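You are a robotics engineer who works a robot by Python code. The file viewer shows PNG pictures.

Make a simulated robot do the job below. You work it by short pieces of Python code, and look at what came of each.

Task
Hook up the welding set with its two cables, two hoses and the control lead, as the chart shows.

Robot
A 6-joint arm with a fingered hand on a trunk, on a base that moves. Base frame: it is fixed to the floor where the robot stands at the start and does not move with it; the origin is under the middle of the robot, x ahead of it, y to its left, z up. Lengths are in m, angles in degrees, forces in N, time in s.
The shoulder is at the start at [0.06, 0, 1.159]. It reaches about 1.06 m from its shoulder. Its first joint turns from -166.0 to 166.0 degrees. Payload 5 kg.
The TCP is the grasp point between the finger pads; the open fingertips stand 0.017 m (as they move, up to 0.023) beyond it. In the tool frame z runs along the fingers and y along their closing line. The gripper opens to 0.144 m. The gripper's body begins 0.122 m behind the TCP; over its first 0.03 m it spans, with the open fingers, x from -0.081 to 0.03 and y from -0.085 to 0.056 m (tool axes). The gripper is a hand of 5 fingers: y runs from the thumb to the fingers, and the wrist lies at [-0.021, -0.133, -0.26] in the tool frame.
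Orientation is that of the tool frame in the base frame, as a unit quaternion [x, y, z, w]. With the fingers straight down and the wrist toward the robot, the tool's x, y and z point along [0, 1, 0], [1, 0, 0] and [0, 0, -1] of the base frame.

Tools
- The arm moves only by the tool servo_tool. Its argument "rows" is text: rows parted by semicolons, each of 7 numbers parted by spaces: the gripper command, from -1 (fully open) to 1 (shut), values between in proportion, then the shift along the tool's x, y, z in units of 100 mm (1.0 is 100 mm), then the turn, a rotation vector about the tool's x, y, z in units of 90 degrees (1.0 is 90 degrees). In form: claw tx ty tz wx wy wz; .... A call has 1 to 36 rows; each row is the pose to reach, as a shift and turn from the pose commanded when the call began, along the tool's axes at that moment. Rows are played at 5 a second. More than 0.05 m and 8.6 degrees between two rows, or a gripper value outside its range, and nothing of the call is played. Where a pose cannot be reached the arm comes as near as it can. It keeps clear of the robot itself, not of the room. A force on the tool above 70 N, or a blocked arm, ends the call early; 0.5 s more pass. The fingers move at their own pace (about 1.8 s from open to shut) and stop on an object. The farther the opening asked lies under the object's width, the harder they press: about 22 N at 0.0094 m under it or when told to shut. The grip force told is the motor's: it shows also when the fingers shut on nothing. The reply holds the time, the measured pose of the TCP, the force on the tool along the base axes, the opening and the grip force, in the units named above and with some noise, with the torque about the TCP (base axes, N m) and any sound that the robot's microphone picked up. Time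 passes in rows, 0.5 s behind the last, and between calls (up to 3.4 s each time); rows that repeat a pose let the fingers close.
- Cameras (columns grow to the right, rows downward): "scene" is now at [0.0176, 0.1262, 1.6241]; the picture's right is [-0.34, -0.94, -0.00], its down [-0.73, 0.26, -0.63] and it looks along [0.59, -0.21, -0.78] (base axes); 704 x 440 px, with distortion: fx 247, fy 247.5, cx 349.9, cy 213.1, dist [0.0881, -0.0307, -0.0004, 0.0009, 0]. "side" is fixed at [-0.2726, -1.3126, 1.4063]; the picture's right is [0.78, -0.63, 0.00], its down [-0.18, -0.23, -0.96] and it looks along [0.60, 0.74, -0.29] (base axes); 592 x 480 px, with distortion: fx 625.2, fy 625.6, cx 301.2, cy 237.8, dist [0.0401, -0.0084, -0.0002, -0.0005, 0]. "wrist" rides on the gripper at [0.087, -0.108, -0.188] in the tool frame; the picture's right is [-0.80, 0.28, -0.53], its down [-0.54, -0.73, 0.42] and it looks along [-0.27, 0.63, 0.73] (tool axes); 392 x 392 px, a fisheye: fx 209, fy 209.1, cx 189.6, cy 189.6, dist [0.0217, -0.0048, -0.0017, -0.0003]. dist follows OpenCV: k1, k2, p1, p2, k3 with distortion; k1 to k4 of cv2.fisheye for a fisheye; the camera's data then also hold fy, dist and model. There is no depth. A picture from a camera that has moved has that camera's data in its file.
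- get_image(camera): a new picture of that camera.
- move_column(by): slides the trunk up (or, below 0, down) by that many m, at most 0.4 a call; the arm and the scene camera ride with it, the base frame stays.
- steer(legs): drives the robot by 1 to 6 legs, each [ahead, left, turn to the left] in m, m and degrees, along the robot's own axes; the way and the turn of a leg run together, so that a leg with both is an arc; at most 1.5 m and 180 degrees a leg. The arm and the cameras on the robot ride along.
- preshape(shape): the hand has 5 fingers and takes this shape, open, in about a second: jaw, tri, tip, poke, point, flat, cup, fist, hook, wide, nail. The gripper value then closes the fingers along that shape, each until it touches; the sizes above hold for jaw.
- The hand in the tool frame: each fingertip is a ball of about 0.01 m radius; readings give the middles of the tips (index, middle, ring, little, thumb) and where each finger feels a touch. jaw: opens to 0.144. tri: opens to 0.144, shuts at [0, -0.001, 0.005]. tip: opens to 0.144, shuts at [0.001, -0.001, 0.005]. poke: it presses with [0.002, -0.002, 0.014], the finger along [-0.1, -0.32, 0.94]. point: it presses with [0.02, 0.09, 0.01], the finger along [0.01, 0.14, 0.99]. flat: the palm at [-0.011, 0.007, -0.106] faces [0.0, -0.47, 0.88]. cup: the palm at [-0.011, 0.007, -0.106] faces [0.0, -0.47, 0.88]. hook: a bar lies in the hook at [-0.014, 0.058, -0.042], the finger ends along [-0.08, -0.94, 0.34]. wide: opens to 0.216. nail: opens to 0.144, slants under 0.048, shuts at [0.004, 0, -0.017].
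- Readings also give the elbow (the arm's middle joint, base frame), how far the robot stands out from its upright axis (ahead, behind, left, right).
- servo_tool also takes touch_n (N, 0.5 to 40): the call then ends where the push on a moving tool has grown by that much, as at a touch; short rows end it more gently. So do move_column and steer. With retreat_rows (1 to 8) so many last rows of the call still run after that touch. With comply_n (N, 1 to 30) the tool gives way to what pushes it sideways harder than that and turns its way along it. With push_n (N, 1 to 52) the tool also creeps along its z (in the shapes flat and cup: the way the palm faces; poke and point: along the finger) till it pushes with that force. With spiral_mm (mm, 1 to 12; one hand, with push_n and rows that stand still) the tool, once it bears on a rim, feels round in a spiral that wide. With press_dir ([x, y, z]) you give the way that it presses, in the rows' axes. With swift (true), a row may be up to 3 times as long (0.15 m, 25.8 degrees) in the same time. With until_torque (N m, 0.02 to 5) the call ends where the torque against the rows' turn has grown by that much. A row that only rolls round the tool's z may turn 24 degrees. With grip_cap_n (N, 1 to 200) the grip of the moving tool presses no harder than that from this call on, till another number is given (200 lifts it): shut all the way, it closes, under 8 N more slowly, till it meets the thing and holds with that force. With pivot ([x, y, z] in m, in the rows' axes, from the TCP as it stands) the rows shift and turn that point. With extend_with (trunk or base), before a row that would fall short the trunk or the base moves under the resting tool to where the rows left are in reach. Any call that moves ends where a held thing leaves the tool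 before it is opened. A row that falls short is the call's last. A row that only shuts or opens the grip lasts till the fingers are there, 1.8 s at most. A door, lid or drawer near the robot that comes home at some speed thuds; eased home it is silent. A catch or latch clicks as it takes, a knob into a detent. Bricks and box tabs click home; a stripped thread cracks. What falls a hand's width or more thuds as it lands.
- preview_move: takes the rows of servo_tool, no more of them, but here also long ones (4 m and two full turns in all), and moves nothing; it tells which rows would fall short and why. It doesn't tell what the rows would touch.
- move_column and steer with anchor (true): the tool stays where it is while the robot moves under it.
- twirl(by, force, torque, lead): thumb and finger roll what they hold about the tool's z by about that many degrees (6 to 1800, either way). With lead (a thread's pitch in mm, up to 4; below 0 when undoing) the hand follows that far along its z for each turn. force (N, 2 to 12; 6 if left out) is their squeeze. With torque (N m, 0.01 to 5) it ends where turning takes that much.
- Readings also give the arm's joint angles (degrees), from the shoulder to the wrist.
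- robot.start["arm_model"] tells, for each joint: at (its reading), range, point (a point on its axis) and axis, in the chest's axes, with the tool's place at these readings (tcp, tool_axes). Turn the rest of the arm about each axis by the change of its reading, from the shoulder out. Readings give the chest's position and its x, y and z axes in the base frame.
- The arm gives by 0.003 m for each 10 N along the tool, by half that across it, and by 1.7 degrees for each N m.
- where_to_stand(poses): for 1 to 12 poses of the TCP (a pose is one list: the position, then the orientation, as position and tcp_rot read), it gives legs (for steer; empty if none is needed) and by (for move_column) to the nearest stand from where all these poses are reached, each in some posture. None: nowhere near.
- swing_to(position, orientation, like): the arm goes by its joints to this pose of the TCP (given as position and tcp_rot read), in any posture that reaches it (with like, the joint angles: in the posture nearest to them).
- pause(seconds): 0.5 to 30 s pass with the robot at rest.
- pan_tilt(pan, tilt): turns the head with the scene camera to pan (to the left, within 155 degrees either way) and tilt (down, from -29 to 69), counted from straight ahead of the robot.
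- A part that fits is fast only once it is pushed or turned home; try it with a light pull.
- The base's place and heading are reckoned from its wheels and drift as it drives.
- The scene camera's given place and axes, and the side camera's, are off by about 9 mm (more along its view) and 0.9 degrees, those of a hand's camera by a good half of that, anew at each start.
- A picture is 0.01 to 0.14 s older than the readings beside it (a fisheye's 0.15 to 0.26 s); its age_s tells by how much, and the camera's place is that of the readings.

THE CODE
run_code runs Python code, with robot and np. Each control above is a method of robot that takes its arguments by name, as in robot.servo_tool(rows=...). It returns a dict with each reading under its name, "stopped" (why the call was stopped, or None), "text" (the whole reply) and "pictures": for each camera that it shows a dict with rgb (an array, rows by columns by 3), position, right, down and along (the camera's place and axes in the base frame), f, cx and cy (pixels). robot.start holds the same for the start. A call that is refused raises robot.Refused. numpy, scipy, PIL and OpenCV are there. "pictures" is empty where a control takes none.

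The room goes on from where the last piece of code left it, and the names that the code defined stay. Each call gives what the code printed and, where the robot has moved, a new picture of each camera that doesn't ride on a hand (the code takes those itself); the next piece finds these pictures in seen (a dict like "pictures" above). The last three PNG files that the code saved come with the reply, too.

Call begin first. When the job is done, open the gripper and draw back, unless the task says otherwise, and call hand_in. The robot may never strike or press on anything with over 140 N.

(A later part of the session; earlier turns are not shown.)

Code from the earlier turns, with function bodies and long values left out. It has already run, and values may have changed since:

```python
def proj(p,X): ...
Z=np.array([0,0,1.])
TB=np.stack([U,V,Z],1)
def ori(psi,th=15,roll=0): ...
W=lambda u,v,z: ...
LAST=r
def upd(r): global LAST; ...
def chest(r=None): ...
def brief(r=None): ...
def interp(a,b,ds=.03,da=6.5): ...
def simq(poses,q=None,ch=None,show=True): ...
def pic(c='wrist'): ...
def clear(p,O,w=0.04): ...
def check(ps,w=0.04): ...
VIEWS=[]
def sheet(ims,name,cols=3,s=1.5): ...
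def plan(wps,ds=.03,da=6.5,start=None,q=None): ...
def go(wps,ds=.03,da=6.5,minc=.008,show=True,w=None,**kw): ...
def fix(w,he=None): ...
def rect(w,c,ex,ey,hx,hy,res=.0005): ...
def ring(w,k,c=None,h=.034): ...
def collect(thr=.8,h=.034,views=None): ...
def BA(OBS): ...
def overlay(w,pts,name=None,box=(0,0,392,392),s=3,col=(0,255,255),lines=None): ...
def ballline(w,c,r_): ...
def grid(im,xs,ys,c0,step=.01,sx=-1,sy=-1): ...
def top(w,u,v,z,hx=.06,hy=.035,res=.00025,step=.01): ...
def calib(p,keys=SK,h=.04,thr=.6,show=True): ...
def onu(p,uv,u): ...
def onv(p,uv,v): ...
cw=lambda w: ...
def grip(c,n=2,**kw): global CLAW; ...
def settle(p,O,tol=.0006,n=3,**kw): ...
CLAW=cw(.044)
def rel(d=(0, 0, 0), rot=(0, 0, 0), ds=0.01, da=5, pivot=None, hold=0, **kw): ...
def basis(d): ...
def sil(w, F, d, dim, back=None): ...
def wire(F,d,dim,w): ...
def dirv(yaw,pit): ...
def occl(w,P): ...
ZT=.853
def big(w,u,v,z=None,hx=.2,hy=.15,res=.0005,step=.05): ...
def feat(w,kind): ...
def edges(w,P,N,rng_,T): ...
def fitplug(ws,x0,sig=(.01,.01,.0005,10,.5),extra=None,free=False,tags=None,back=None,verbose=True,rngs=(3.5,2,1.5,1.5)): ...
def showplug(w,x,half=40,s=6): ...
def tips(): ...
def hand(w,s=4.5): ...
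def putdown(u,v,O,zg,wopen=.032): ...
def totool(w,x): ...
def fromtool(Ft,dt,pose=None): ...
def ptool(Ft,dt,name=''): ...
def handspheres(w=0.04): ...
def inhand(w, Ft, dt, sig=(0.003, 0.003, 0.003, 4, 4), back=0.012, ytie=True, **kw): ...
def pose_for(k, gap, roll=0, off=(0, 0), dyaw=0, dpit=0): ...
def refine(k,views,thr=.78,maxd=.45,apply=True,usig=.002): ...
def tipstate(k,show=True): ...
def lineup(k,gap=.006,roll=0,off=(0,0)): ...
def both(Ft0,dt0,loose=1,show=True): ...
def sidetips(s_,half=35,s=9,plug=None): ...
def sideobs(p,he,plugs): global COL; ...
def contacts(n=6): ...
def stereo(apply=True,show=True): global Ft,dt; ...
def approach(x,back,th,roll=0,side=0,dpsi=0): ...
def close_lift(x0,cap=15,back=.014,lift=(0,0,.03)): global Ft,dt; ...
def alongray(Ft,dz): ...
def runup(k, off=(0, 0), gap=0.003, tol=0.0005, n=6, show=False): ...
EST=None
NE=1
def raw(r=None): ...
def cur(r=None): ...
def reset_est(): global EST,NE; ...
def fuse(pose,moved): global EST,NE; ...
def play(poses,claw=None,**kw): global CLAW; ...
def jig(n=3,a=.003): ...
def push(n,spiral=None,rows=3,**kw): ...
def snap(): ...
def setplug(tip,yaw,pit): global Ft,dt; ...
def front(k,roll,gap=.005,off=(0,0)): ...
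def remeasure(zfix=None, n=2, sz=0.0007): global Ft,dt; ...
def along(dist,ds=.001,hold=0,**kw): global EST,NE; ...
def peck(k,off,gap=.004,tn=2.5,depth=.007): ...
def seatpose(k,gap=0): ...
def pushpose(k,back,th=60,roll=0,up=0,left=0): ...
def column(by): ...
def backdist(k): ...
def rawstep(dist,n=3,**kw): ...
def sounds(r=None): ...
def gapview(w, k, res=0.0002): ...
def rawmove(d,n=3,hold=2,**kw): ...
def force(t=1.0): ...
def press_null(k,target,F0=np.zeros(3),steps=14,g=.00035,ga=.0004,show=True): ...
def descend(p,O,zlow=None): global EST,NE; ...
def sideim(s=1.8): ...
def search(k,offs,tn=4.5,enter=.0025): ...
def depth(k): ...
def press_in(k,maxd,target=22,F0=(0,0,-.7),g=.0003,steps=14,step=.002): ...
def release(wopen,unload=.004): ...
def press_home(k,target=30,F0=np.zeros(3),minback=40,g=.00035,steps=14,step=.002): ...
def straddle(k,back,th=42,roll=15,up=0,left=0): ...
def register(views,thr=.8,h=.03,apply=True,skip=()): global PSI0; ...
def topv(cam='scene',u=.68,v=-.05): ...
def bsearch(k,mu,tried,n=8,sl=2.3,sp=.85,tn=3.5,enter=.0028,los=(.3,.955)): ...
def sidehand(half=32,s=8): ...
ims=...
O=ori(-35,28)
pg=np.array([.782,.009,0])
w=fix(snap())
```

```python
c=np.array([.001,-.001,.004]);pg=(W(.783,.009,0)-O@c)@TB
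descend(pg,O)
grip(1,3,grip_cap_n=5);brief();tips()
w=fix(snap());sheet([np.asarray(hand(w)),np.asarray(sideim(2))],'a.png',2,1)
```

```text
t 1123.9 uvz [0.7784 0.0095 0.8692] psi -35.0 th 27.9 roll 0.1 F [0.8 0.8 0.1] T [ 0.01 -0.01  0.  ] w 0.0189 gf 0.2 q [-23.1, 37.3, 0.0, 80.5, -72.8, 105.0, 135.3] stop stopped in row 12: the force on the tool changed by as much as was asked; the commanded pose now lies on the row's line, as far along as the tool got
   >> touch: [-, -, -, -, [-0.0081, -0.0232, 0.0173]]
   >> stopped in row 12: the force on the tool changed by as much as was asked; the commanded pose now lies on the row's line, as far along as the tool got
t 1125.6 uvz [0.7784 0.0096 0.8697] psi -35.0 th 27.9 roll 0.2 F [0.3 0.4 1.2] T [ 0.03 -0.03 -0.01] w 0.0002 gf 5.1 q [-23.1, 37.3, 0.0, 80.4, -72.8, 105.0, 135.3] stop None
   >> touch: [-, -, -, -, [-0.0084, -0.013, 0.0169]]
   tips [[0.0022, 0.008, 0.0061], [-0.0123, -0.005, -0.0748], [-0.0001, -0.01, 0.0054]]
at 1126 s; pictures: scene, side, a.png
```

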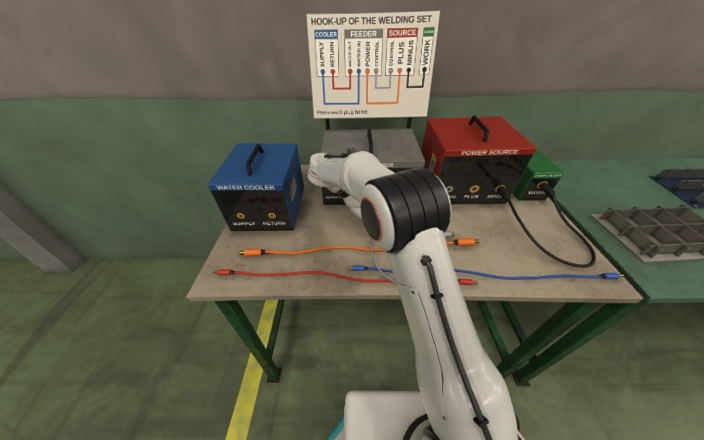

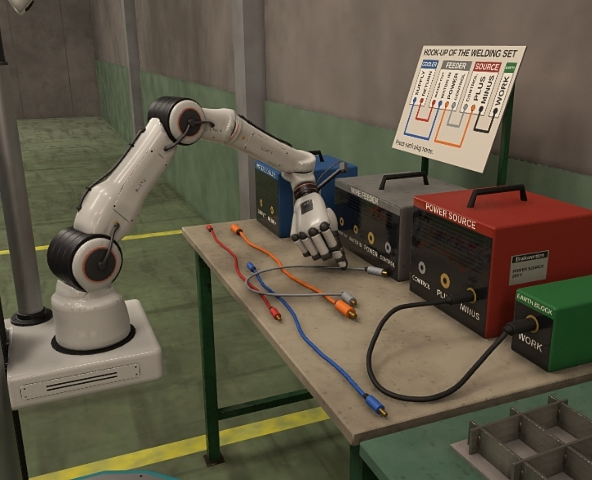

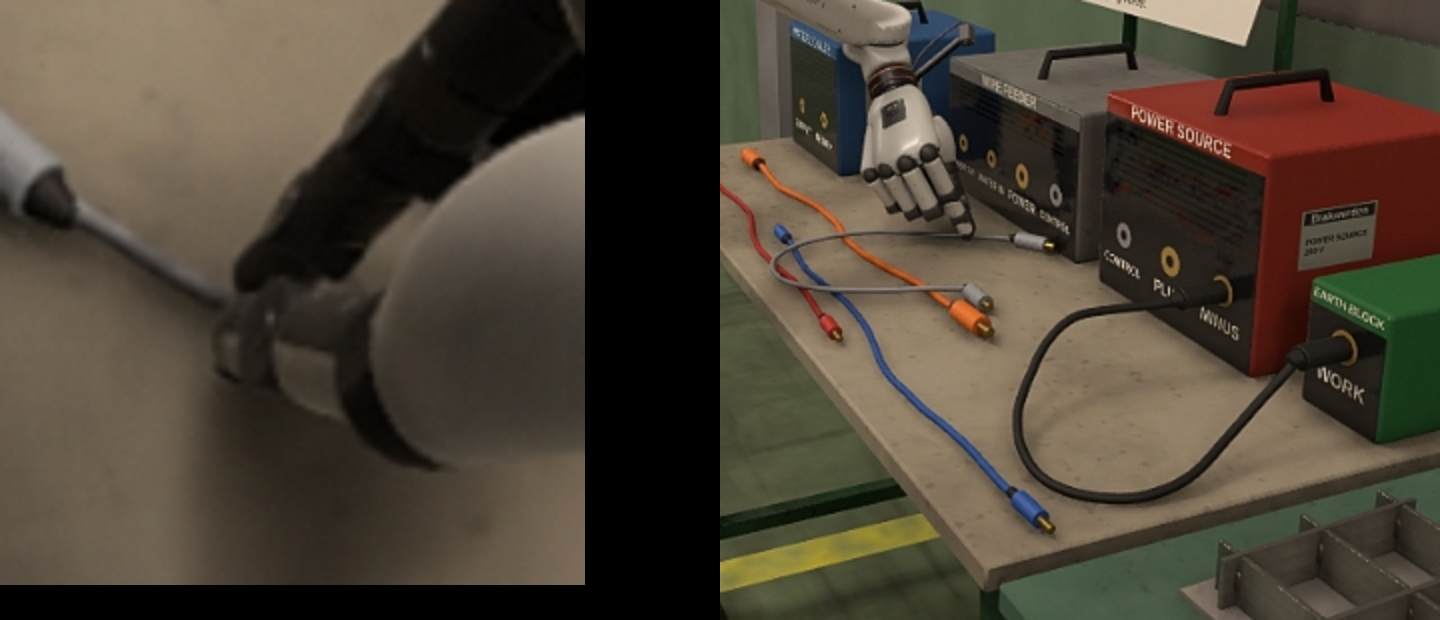

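```python
grip(cw(.02),2);rel((0,0,.05),ds=.01)
O=ori(0,5)
go([(W(.70,.04,.95),ori(-10,15)),(W(.56,.02,.94),O)],ds=.02,show=False);jig(2);w0=fix(snap())
go([(W(.605,.055,.92),O)],ds=.02,show=False);jig(2);w=fix(snap())
sheet([big(w0,.62,.04,z=ZT+.012,hx=.12,hy=.10,res=.0003,step=.02),big(w,.62,.04,z=ZT+.012,hx=.12,hy=.10,res=.0003,step=.02)],'a.png',2,1)
```

```text
at 1138 s; pictures: scene, side, a.png
```

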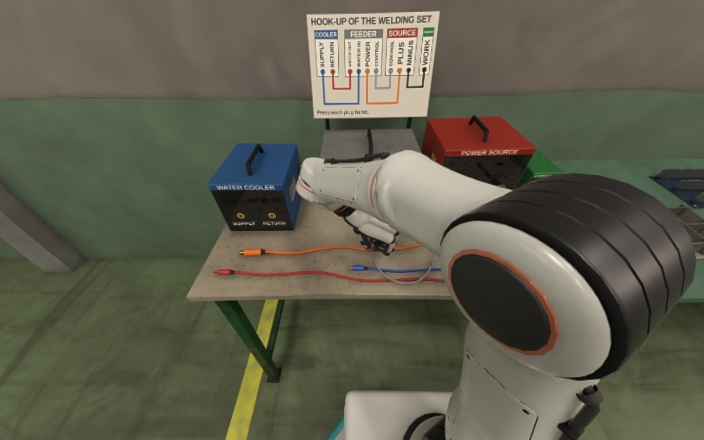

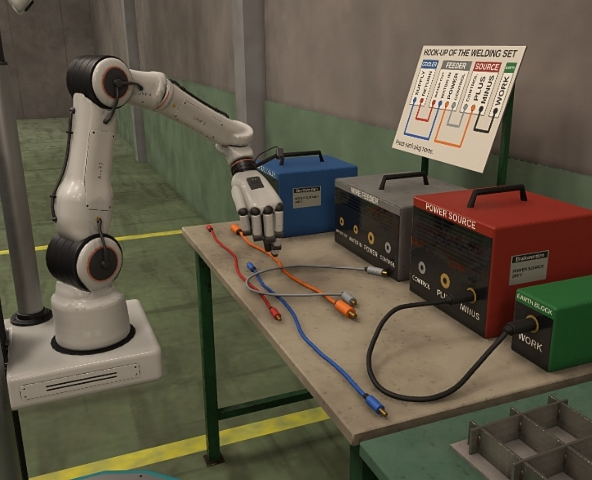

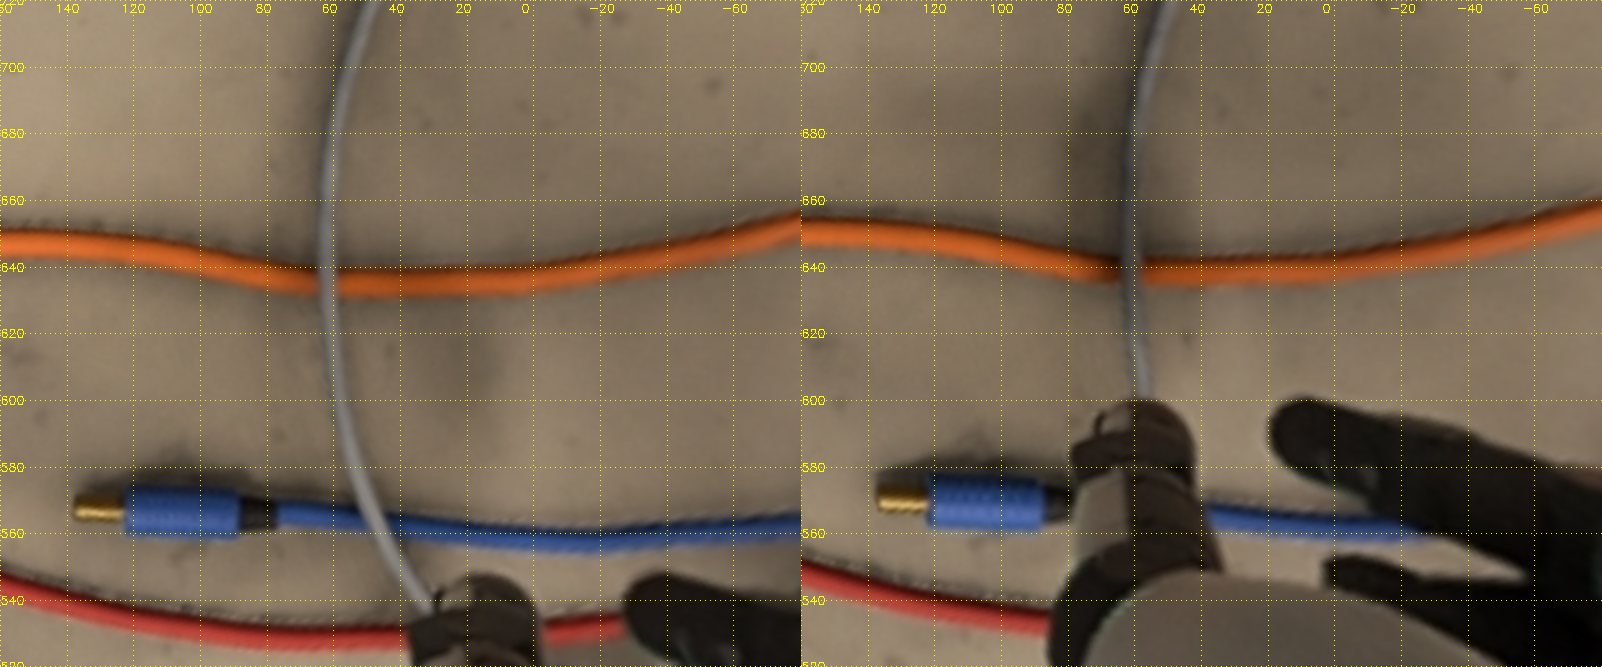

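```python
O=ori(8,0);pg=(W(.607,.0585,0)-O@c)@TB
descend(pg,O)
grip(1,3,grip_cap_n=5);brief();tips()
w=fix(snap());sheet([np.asarray(hand(w)),np.asarray(sideim(2))],'a.png',2,1)
```

```text
t 1144.1 uvz [0.6054 0.0589 0.8673] psi 8.4 th -0.0 roll 0.2 F [-0.6  0.2 -0.5] T [ 0.02 -0.01  0.03] w 0.0181 gf 4.6 q [-29.8, 10.5, 0.0, 113.9, -61.2, 88.0, 101.0] stop stopped in row 12: the force on the tool changed by as much as was asked; the commanded pose now lies on the row's line, as far along as the tool got
   >> stopped in row 12: the force on the tool changed by as much as was asked; the commanded pose now lies on the row's line, as far along as the tool got
t 1145.6 uvz [0.6054 0.0588 0.8688] psi 8.4 th -0.0 roll 0.1 F [-0.  -0.4  1.5] T [-0.06 -0.05 -0.02] w 0.0001 gf 5.0 q [-29.9, 10.5, 0.0, 113.9, -61.3, 88.2, 100.9] stop None
   >> touch: [[0.0049, 0.0154, 0.0192], -, -, -, -]
   tips [[0.0019, 0.0108, 0.0078], [-0.0117, -0.0054, -0.0726], [0.0, -0.012, 0.0059]]
at 1146 s; pictures: scene, side, a.png
```

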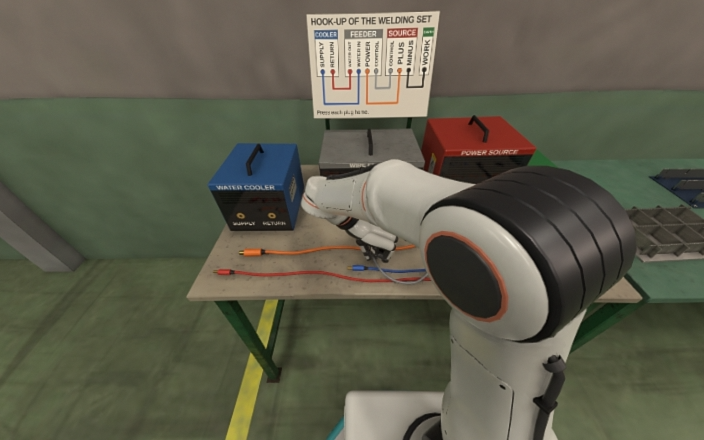

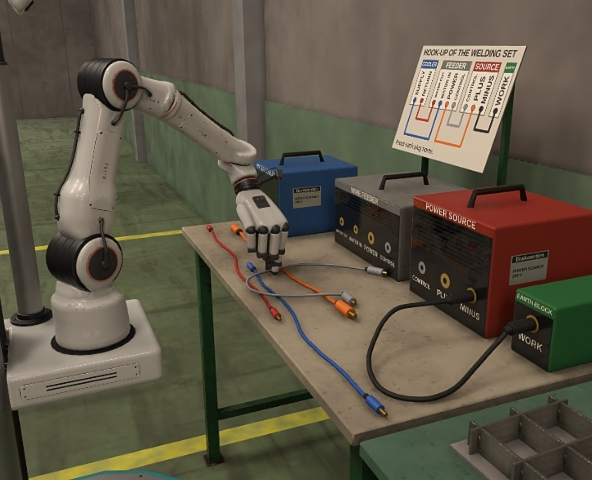

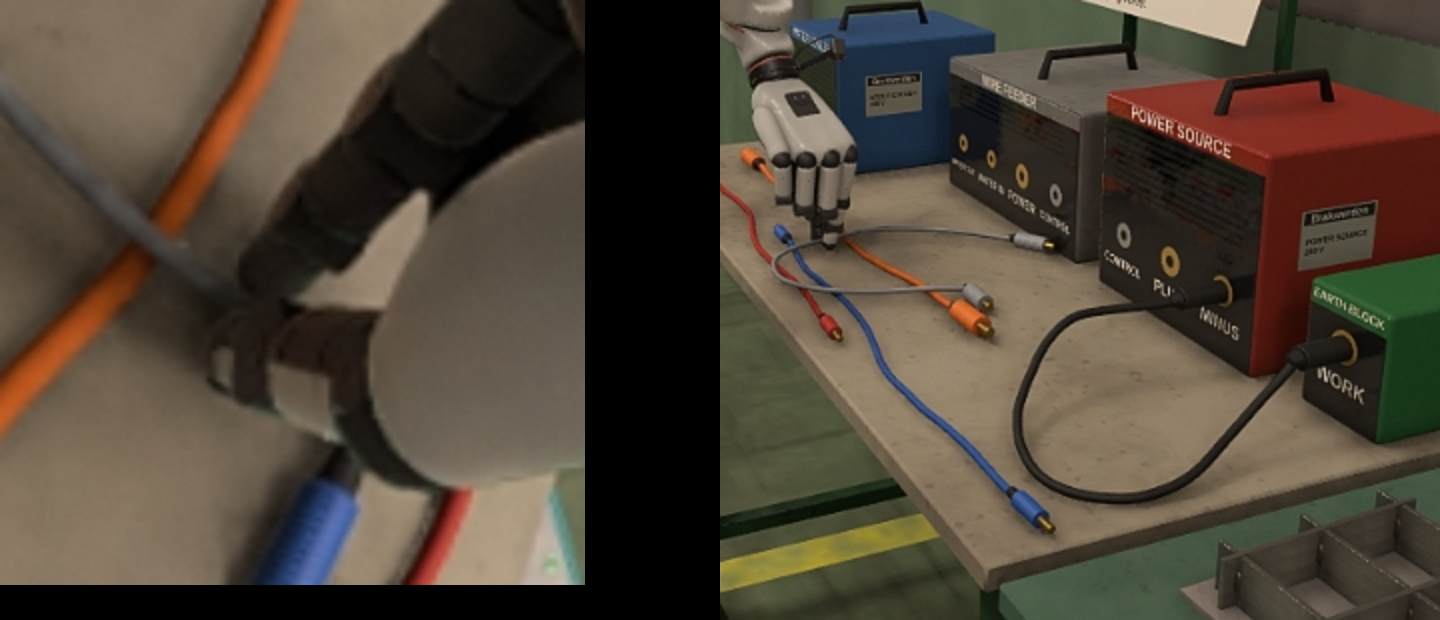

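```python
rel((0,0,.02),ds=.005);brief()
w=fix(snap());sheet([np.asarray(hand(w)),np.asarray(sideim(2))],'a.png',2,1)
```

```text
t 1147.5 uvz [0.6048 0.0581 0.8893] psi 8.4 th -0.0 roll 0.2 F [ 0.1 -0.2  0.3] T [-0.02 -0.01 -0.01] w 0.0001 gf 4.9 q [-29.8, 8.9, 0.0, 112.6, -62.0, 91.0, 98.0] stop None
at 1148 s; pictures: scene, side, a.png
```

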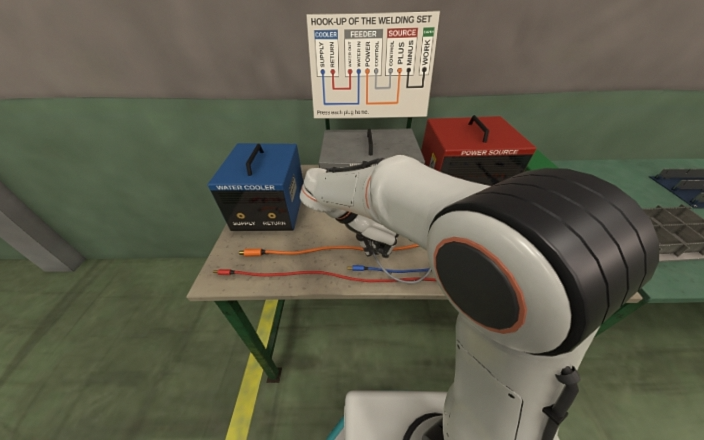

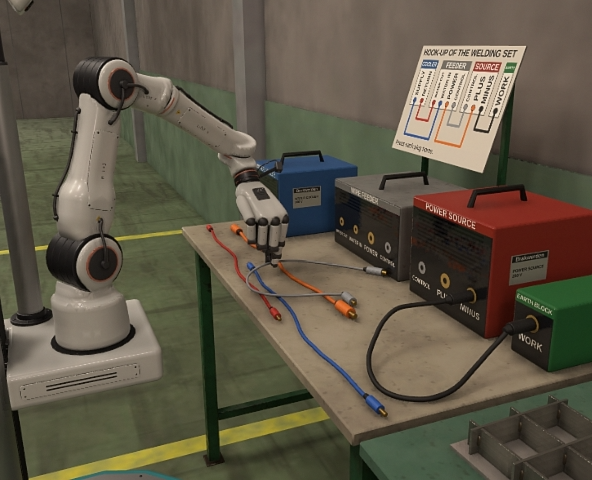

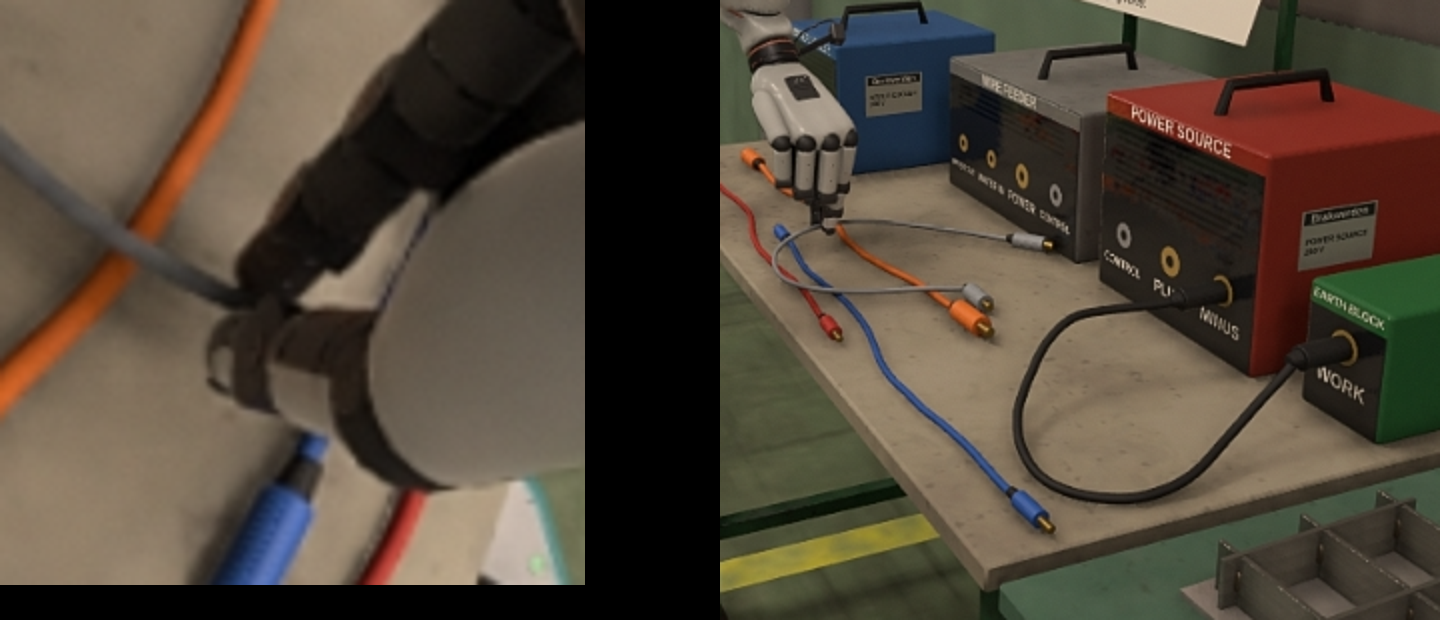

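```python
p,O=cur()
go([(W(.56,.075,.892),ori(14,0))],ds=.005,da=2);w1=fix(snap())
go([(W(.515,.085,.892),ori(22,0))],ds=.005,da=2)
w=fix(snap());sheet([np.asarray(overlay(w,[],s=1.7)),np.asarray(sideim(2)),big(w1,.68,-.03,hx=.25,hy=.19,res=.0007),big(w,.68,-.03,hx=.25,hy=.19,res=.0007)],'a.png',2,1)
```

```text
t 1150.5 uvz [0.5607 0.0735 0.8916] psi 14.0 th -0.2 roll -0.1 F [0.1 1.3 0.3] T [-0.03 -0.01 -0.02] w 0.0001 gf 4.6 q [-35.3, 2.6, 0.0, 120.0, -62.1, 90.1, 98.8] stop None
t 1154.2 uvz [0.5154 0.0845 0.8916] psi 21.9 th -0.1 roll 0.0 F [ 0.9 -0.5 -0.4] T [-0.   -0.02  0.01] w 0.0001 gf 4.9 q [-40.9, -4.9, 0.0, 128.1, -62.2, 87.9, 98.6] stop None
at 1155 s; pictures: scene, side, a.png
```

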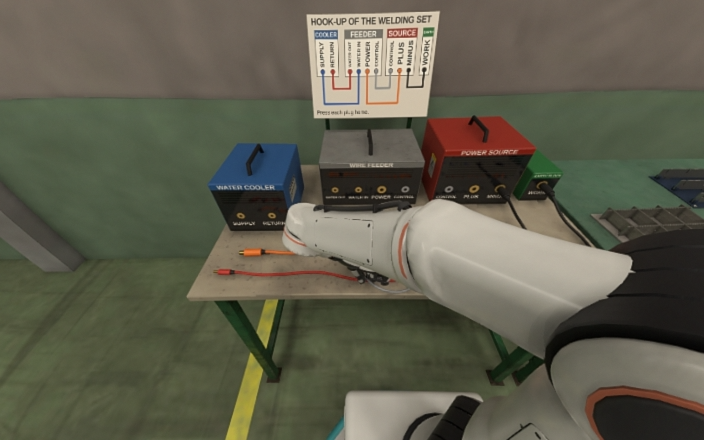

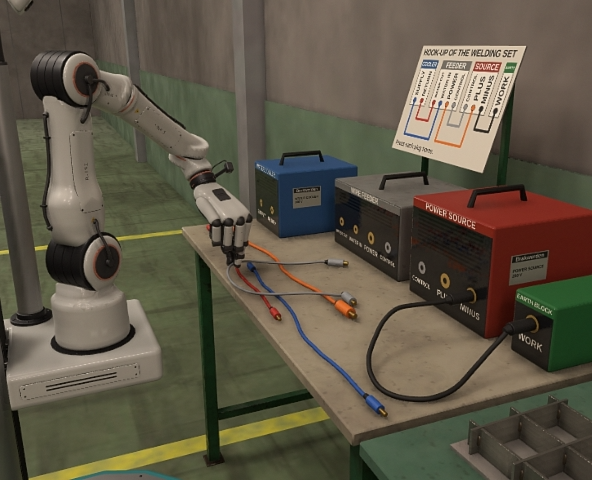

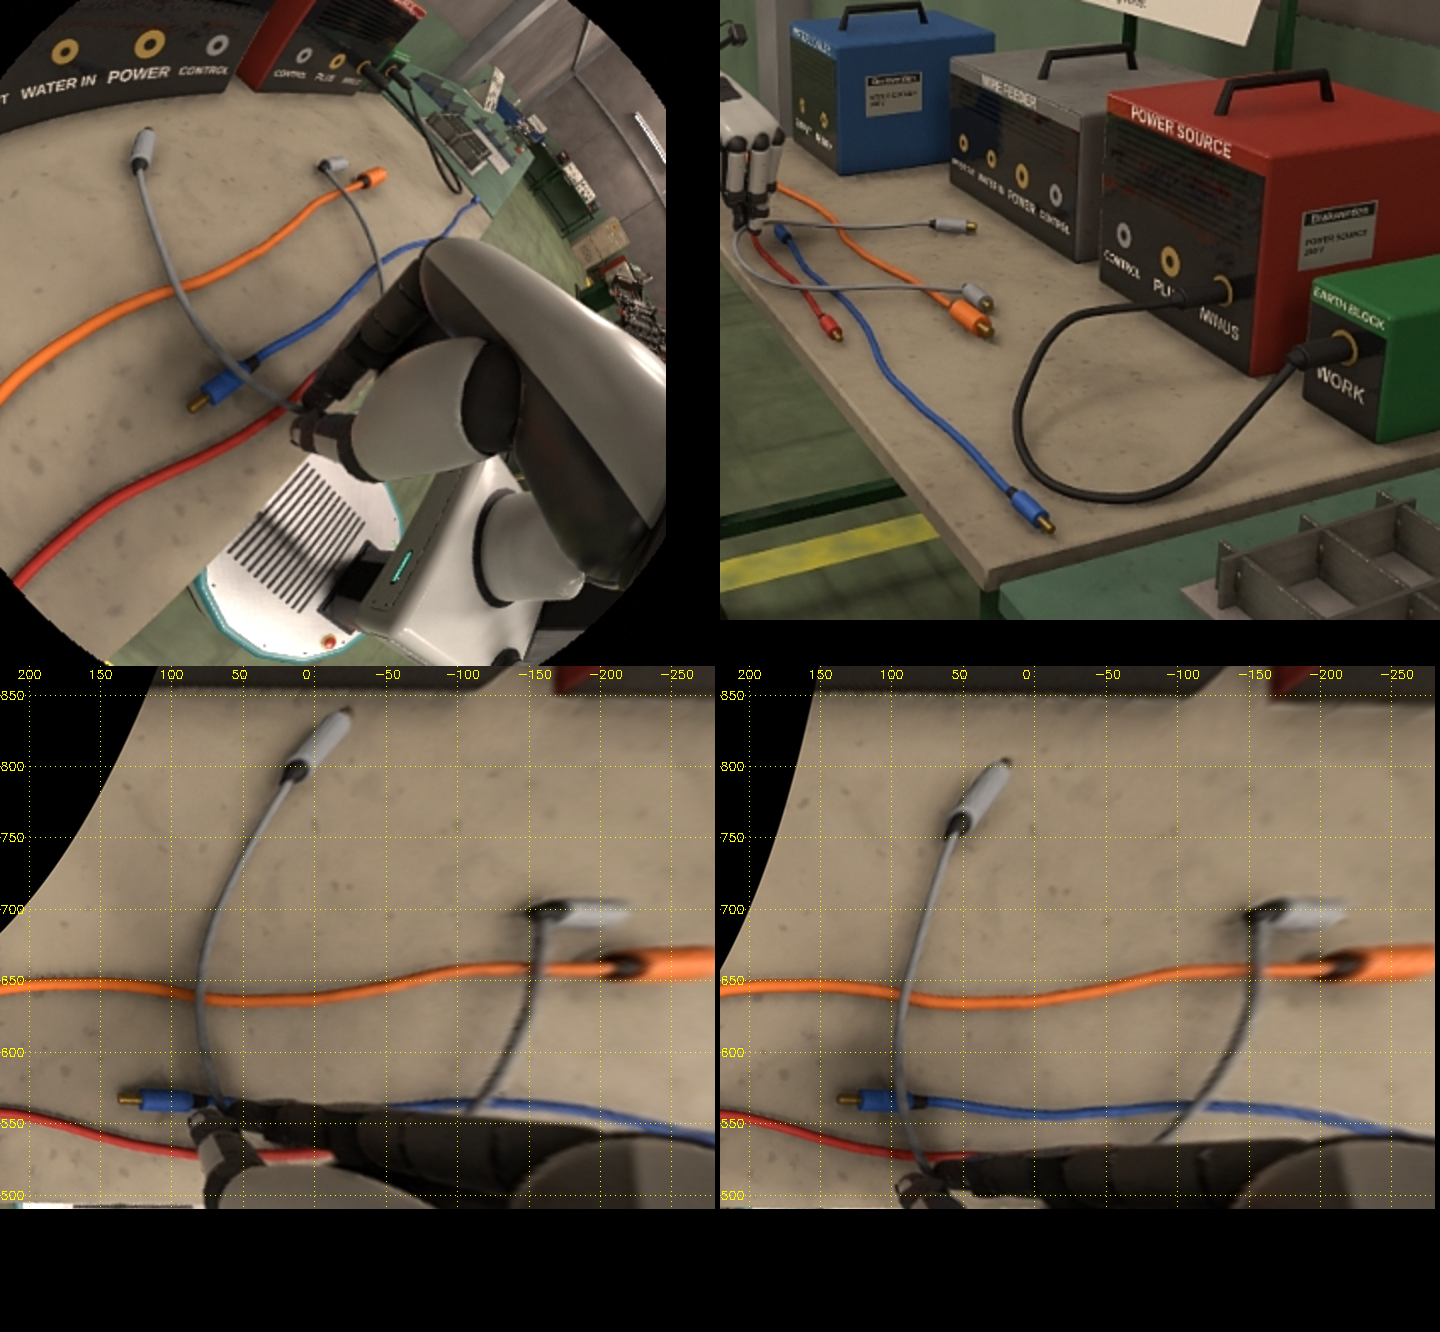

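```python
go([(W(.48,.075,.895),ori(32,0)),(W(.452,.06,.895),ori(42,0))],ds=.005,da=2)
w=fix(snap());sheet([np.asarray(overlay(w,[],s=1.7)),np.asarray(sideim(2)),big(w,.64,-.03,hx=.25,hy=.22,res=.0007)],'a.png',2,1)
```

```text
t 1158.2 uvz [0.4517 0.0611 0.8953] psi 42.2 th 0.0 roll -0.4 F [ 0.4  0.8 -0.3] T [-0.02  0.01  0.02] w 0.0001 gf 5.0 q [-46.0, -24.6, 0.0, 144.7, -63.7, 80.9, 88.6] stop None
at 1159 s; pictures: scene, side, a.png
```

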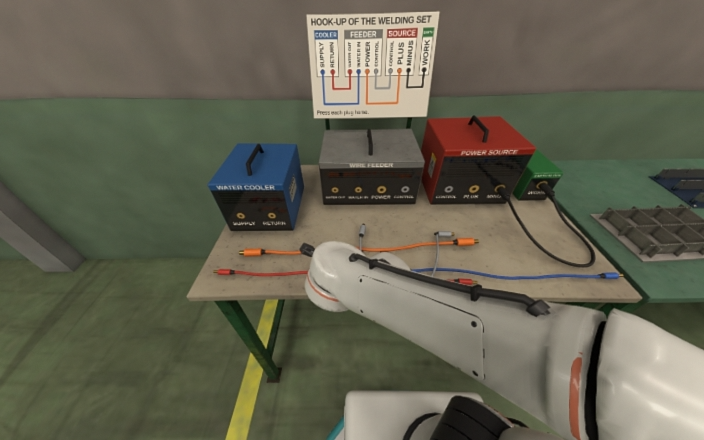

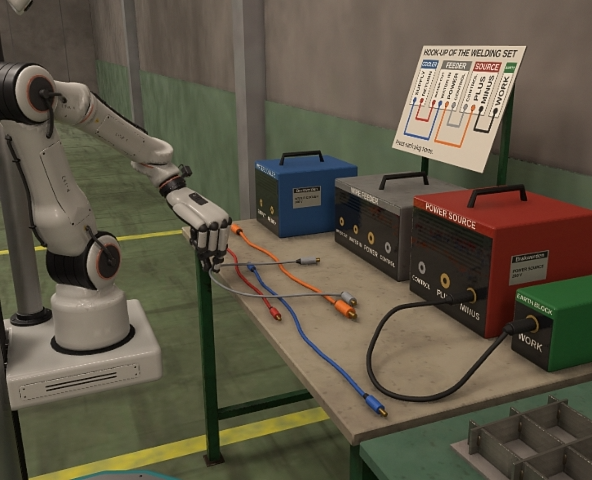

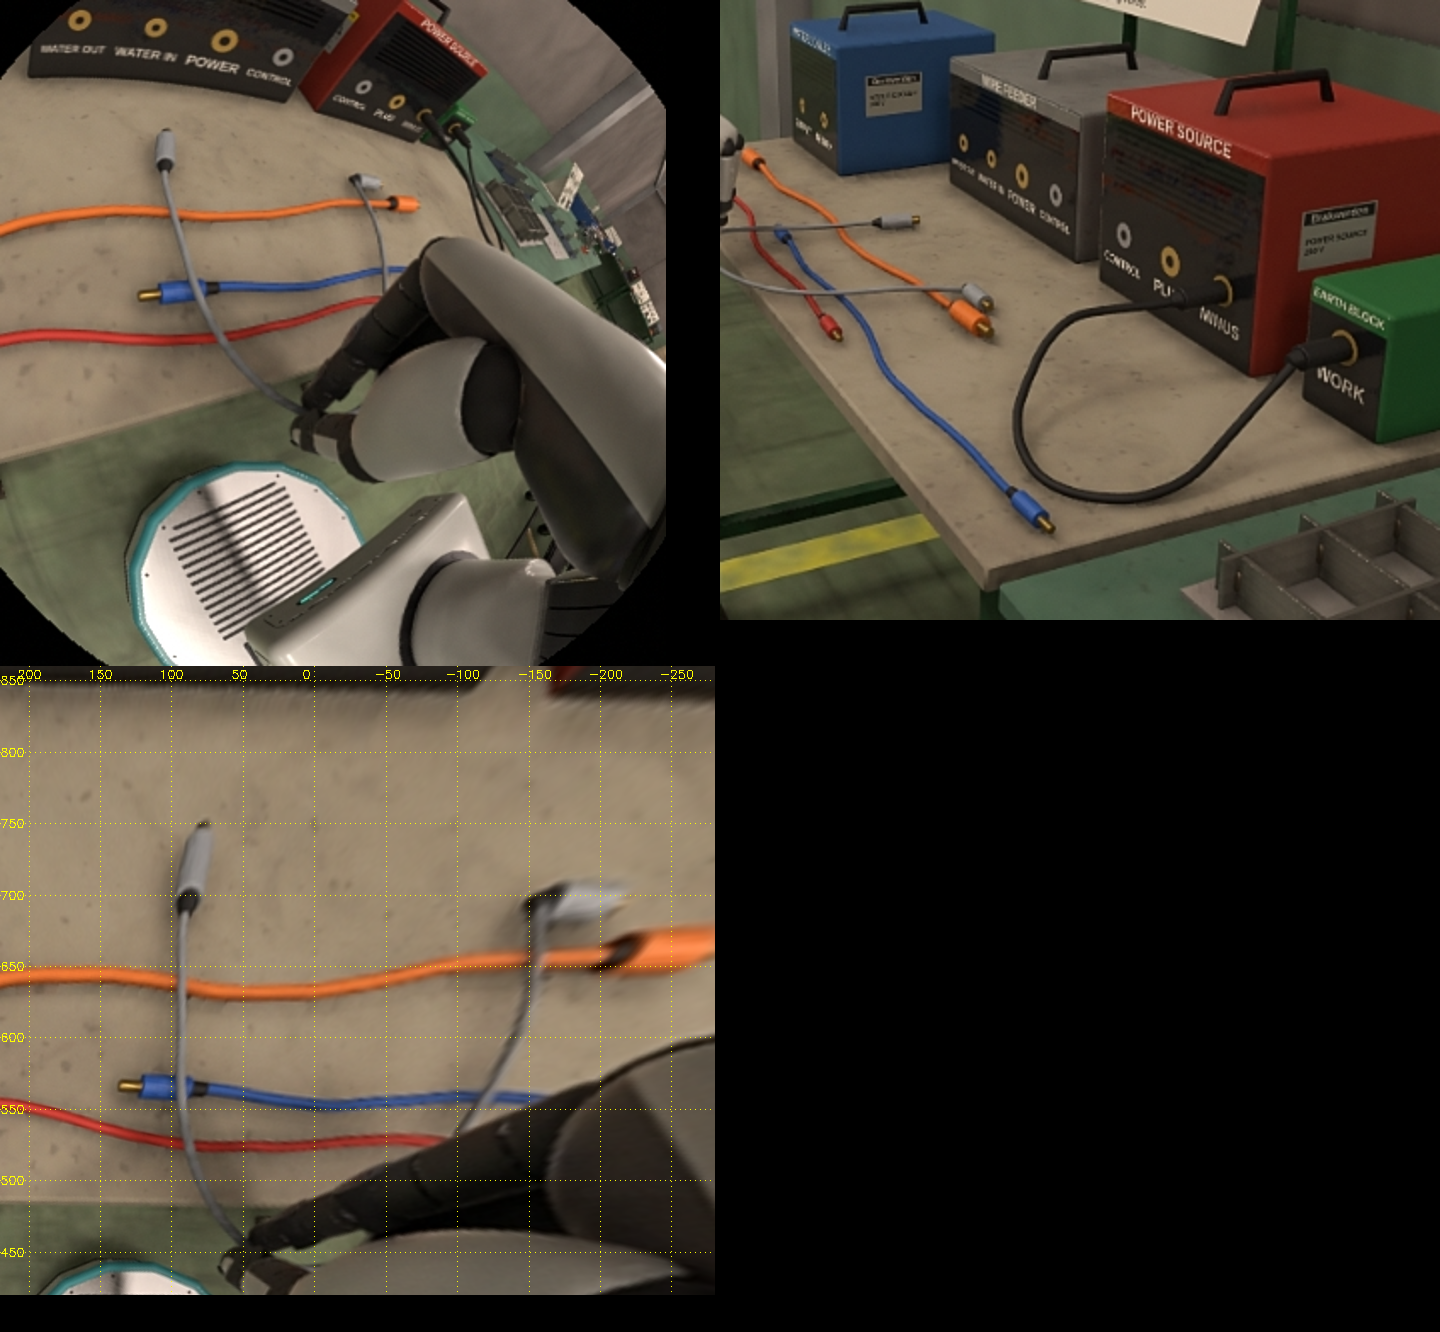

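```python
rel((0,0,-.02),ds=.004);grip(cw(.03),2);rel((0,0,.04),ds=.008);brief()
go([(W(.52,.07,.97),ori(20,0))],ds=.02,show=False)
upd(robot.preshape(shape='nail'));grip(cw(.030),2)
go([(W(.63,.05,.93),ori(-5,0))],ds=.02,show=False);jig(2)
w=fix(snap());sheet([np.asarray(overlay(w,[],s=1.7)),np.asarray(sideim(2)),big(w,.72,.08,hx=.12,hy=.09,res=.0003,step=.02)],'a.png',2,1)
```

```text
t 1163.6 uvz [0.4509 0.0625 0.9149] psi 42.2 th -0.1 roll -0.2 F [-0.8  0.5 -0.6] T [ 0.02  0.02 -0.02] w 0.0291 gf 0.2 q [-46.2, -26.1, 0.0, 142.6, -64.1, 84.5, 85.0] stop None
at 1173 s; pictures: scene, side, a.png
```

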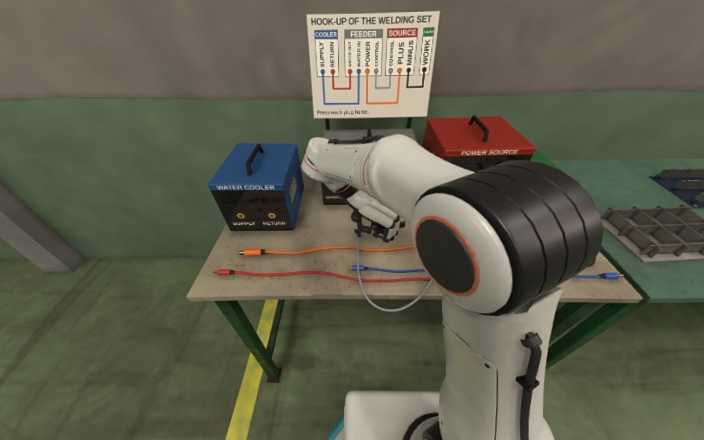

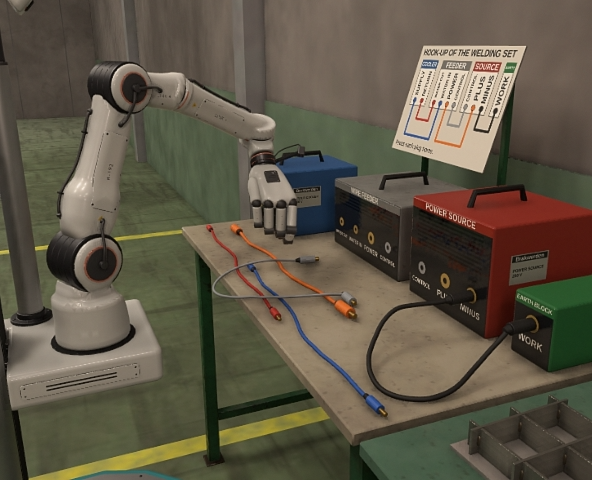

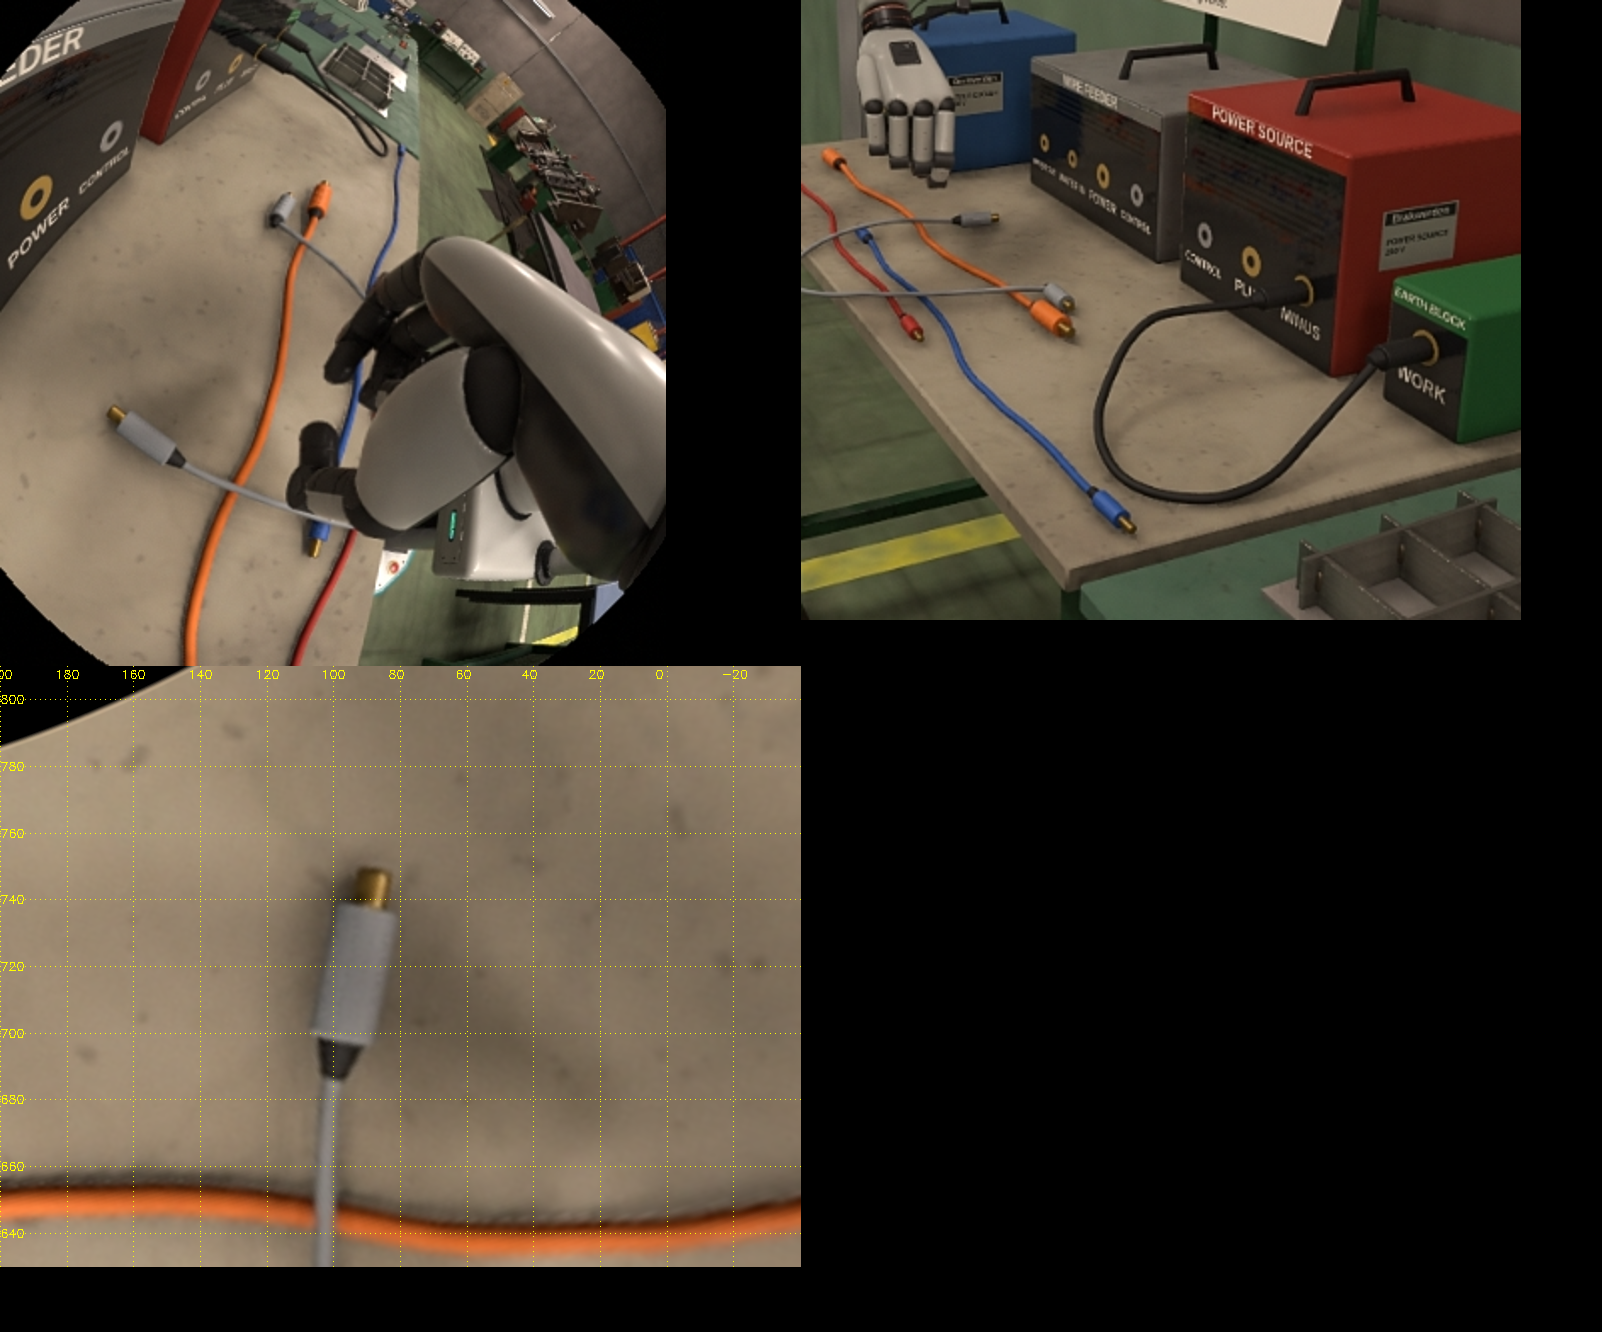

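```python
NC=np.array([.0035,0,-.017])
x=fitplug([w],[.738,.090,ZT+.0093,-10,0],back=None)
def napproach(x,back,th=0,dpsi=0):
    global EST,NE
    O=ori(x[3]+dpsi,th);d=dirv(x[3],0)@TB;pg=(TB@(x[:3]-d*back)-O@NC)@TB
    cl=clear(W(pg[0],pg[1],ZT-.006),O,.03);print('clear',cl);assert cl[0][0]>.002
    go([(W(pg[0],pg[1],ZT+.05),O)],minc=.002,show=False);go([(W(pg[0],pg[1],ZT+.025),O)],ds=.01,minc=.002,show=False);jig(2)
    return pg,O
def ndescend(pg,O):
    global EST,NE
    play(interp(cur(),(W(pg[0],pg[1],ZT+.012),O),ds=.005));p0,O0=cur()
    r=play(interp(cur(),(W(pg[0],pg[1],ZT-.012),O),ds=.0012),touch_n=2)
    if r['stopped']: EST=(W(pg[0],pg[1],raw()[0][2]),O0);NE=2
    brief()
pg,O=napproach(x,.027);w2=fix(snap());x2=fitplug([w2],x,back=None)
sheet([np.asarray(showplug(w,x)),np.asarray(showplug(w2,x2))],'a.png',2,1)
```

```text
plug grey [  0.7369   0.0898   0.8624 -11.8666  -0.0466] n [60] cost 2.8 
clear ((0.0197, 'feed', 17), -0.0215)
plug grey [  0.7386   0.0906   0.8625 -12.4571  -0.0928] n [55] cost 6.6
at 1178 s; pictures: scene, side, a.png
```

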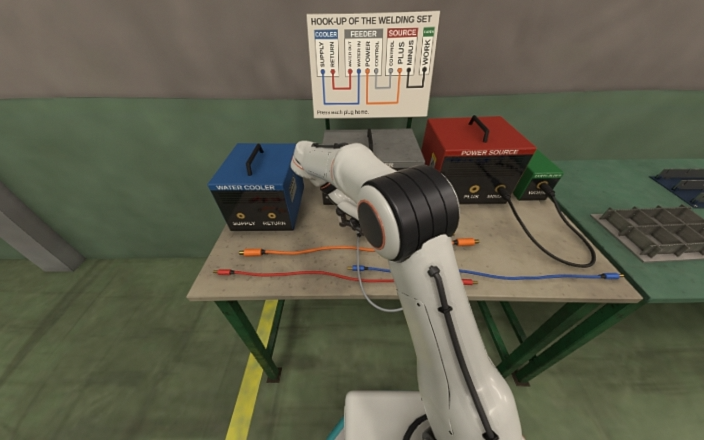

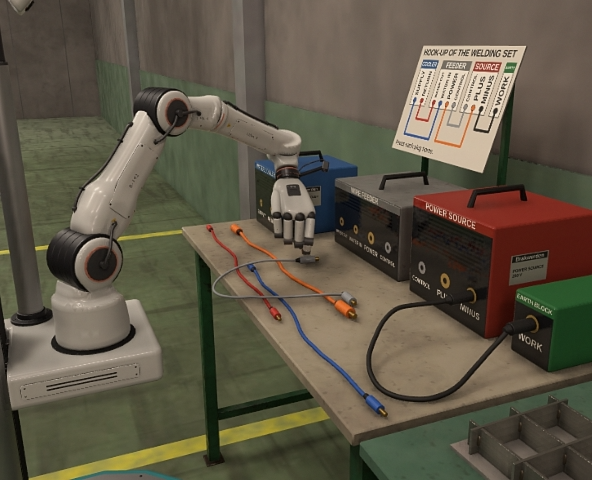

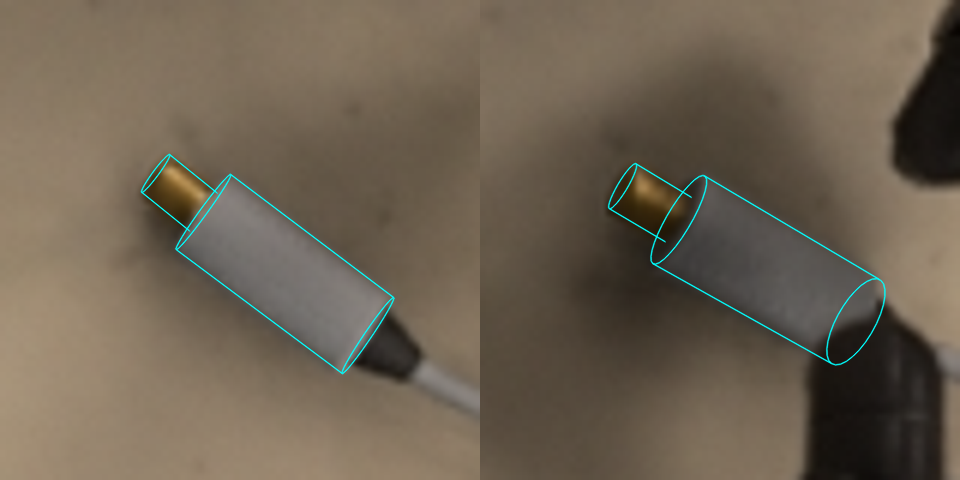

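```python
pg,O=napproach(x2,.027);ndescend(pg,O)
r=upd(robot.servo_tool(rows=';'.join(['%.4f 0 0 0 0 0 0'%CLAW]*5),push_n=3));print(r['text'].split('\n')[-2:]);reset_est();brief()
CLAW=1;r=upd(robot.servo_tool(rows=';'.join(['1 0 0 0 0 0 0']*4),push_n=3,grip_cap_n=5));reset_est();brief();tips()
w1=fix(snap())
rel((0,0,.03),ds=.006);brief();contacts(3);w2=fix(snap())
sheet([np.asarray(hand(w1)),np.asarray(hand(w2)),np.asarray(sideim(2))],'a.png',3,.9)
```

```text
clear ((0.0172, 'feed', 17), -0.0215)
t 1185.9 uvz [0.7105 0.0979 0.8451] psi -12.5 th 0.3 roll 0.3 F [ 0.3 -0.   1.6] T [ 0.   -0.01  0.04] w 0.029 gf 0.1 q [-26.6, 34.6, 0.0, 82.3, -61.9, 106.8, 102.0] stop stopped in row 19: the force on the tool changed by as much as was asked; the commanded pose now lies on the row's line, as far along as the tool got
   >> touch: [[0.0076, 0.0193, -0.005], -, -, -, -]
   >> stopped in row 19: the force on the tool changed by as much as was asked; the commanded pose now lies on the row's line, as far along as the tool got
['chest axes: [[0.9574, -0.2888, -0.0011], [0.2888, 0.9574, -0.0011], [0.0014, 0.0008, 1.0]]', 'head pan, tilt: [0.0, 42.1]']
t 1187.1 uvz [0.7106 0.0983 0.8449] psi -12.6 th 0.2 roll 0.1 F [ 0.2 -0.3  2.7] T [-0.06 -0.03 -0.01] w 0.0289 gf 0.1 q [-26.7, 34.8, 0.0, 82.1, -62.1, 107.0, 101.9] stop None
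   >> touch: [[0.0079, 0.0195, -0.0051], -, -, -, -]
t 1189.1 uvz [0.7089 0.098  0.8437] psi -12.6 th 0.2 roll 0.2 F [-0.4 -0.3  2.4] T [ 0.01 -0.03 -0.01] w 0.0158 gf 5.8 q [-26.7, 34.8, 0.0, 82.1, -62.0, 106.9, 102.0] stop None
   >> touch: [[0.0049, 0.0102, -0.0146], -, -, -, [0.0037, -0.0099, -0.0173]]
   tips [[0.0032, 0.0169, -0.0162], [-0.0118, -0.0035, -0.0811], [0.0032, -0.0193, -0.0182]]
t 1191.3 uvz [0.7101 0.0966 0.8736] psi -12.6 th 0.2 roll 0.2 F [-1.   0.2 -1. ] T [-0.01 -0.02  0.  ] w 0.0153 gf 5.1 q [-26.7, 33.1, 0.0, 80.7, -63.9, 110.8, 98.5] stop None
   >> touch: [[0.0038, 0.0109, -0.0159], -, -, -, [0.0041, -0.0097, -0.0178]]
   contacts [[3.7, 10.1, -16.1], [nan, nan, nan], [4.0, -9.9, -17.1]] tips [[3.2, 16.9, -16.2], [-11.8, -3.5, -81.1], [3.2, -19.3, -18.2]] w 15.3
at 1193 s; pictures: scene, side, a.png
```

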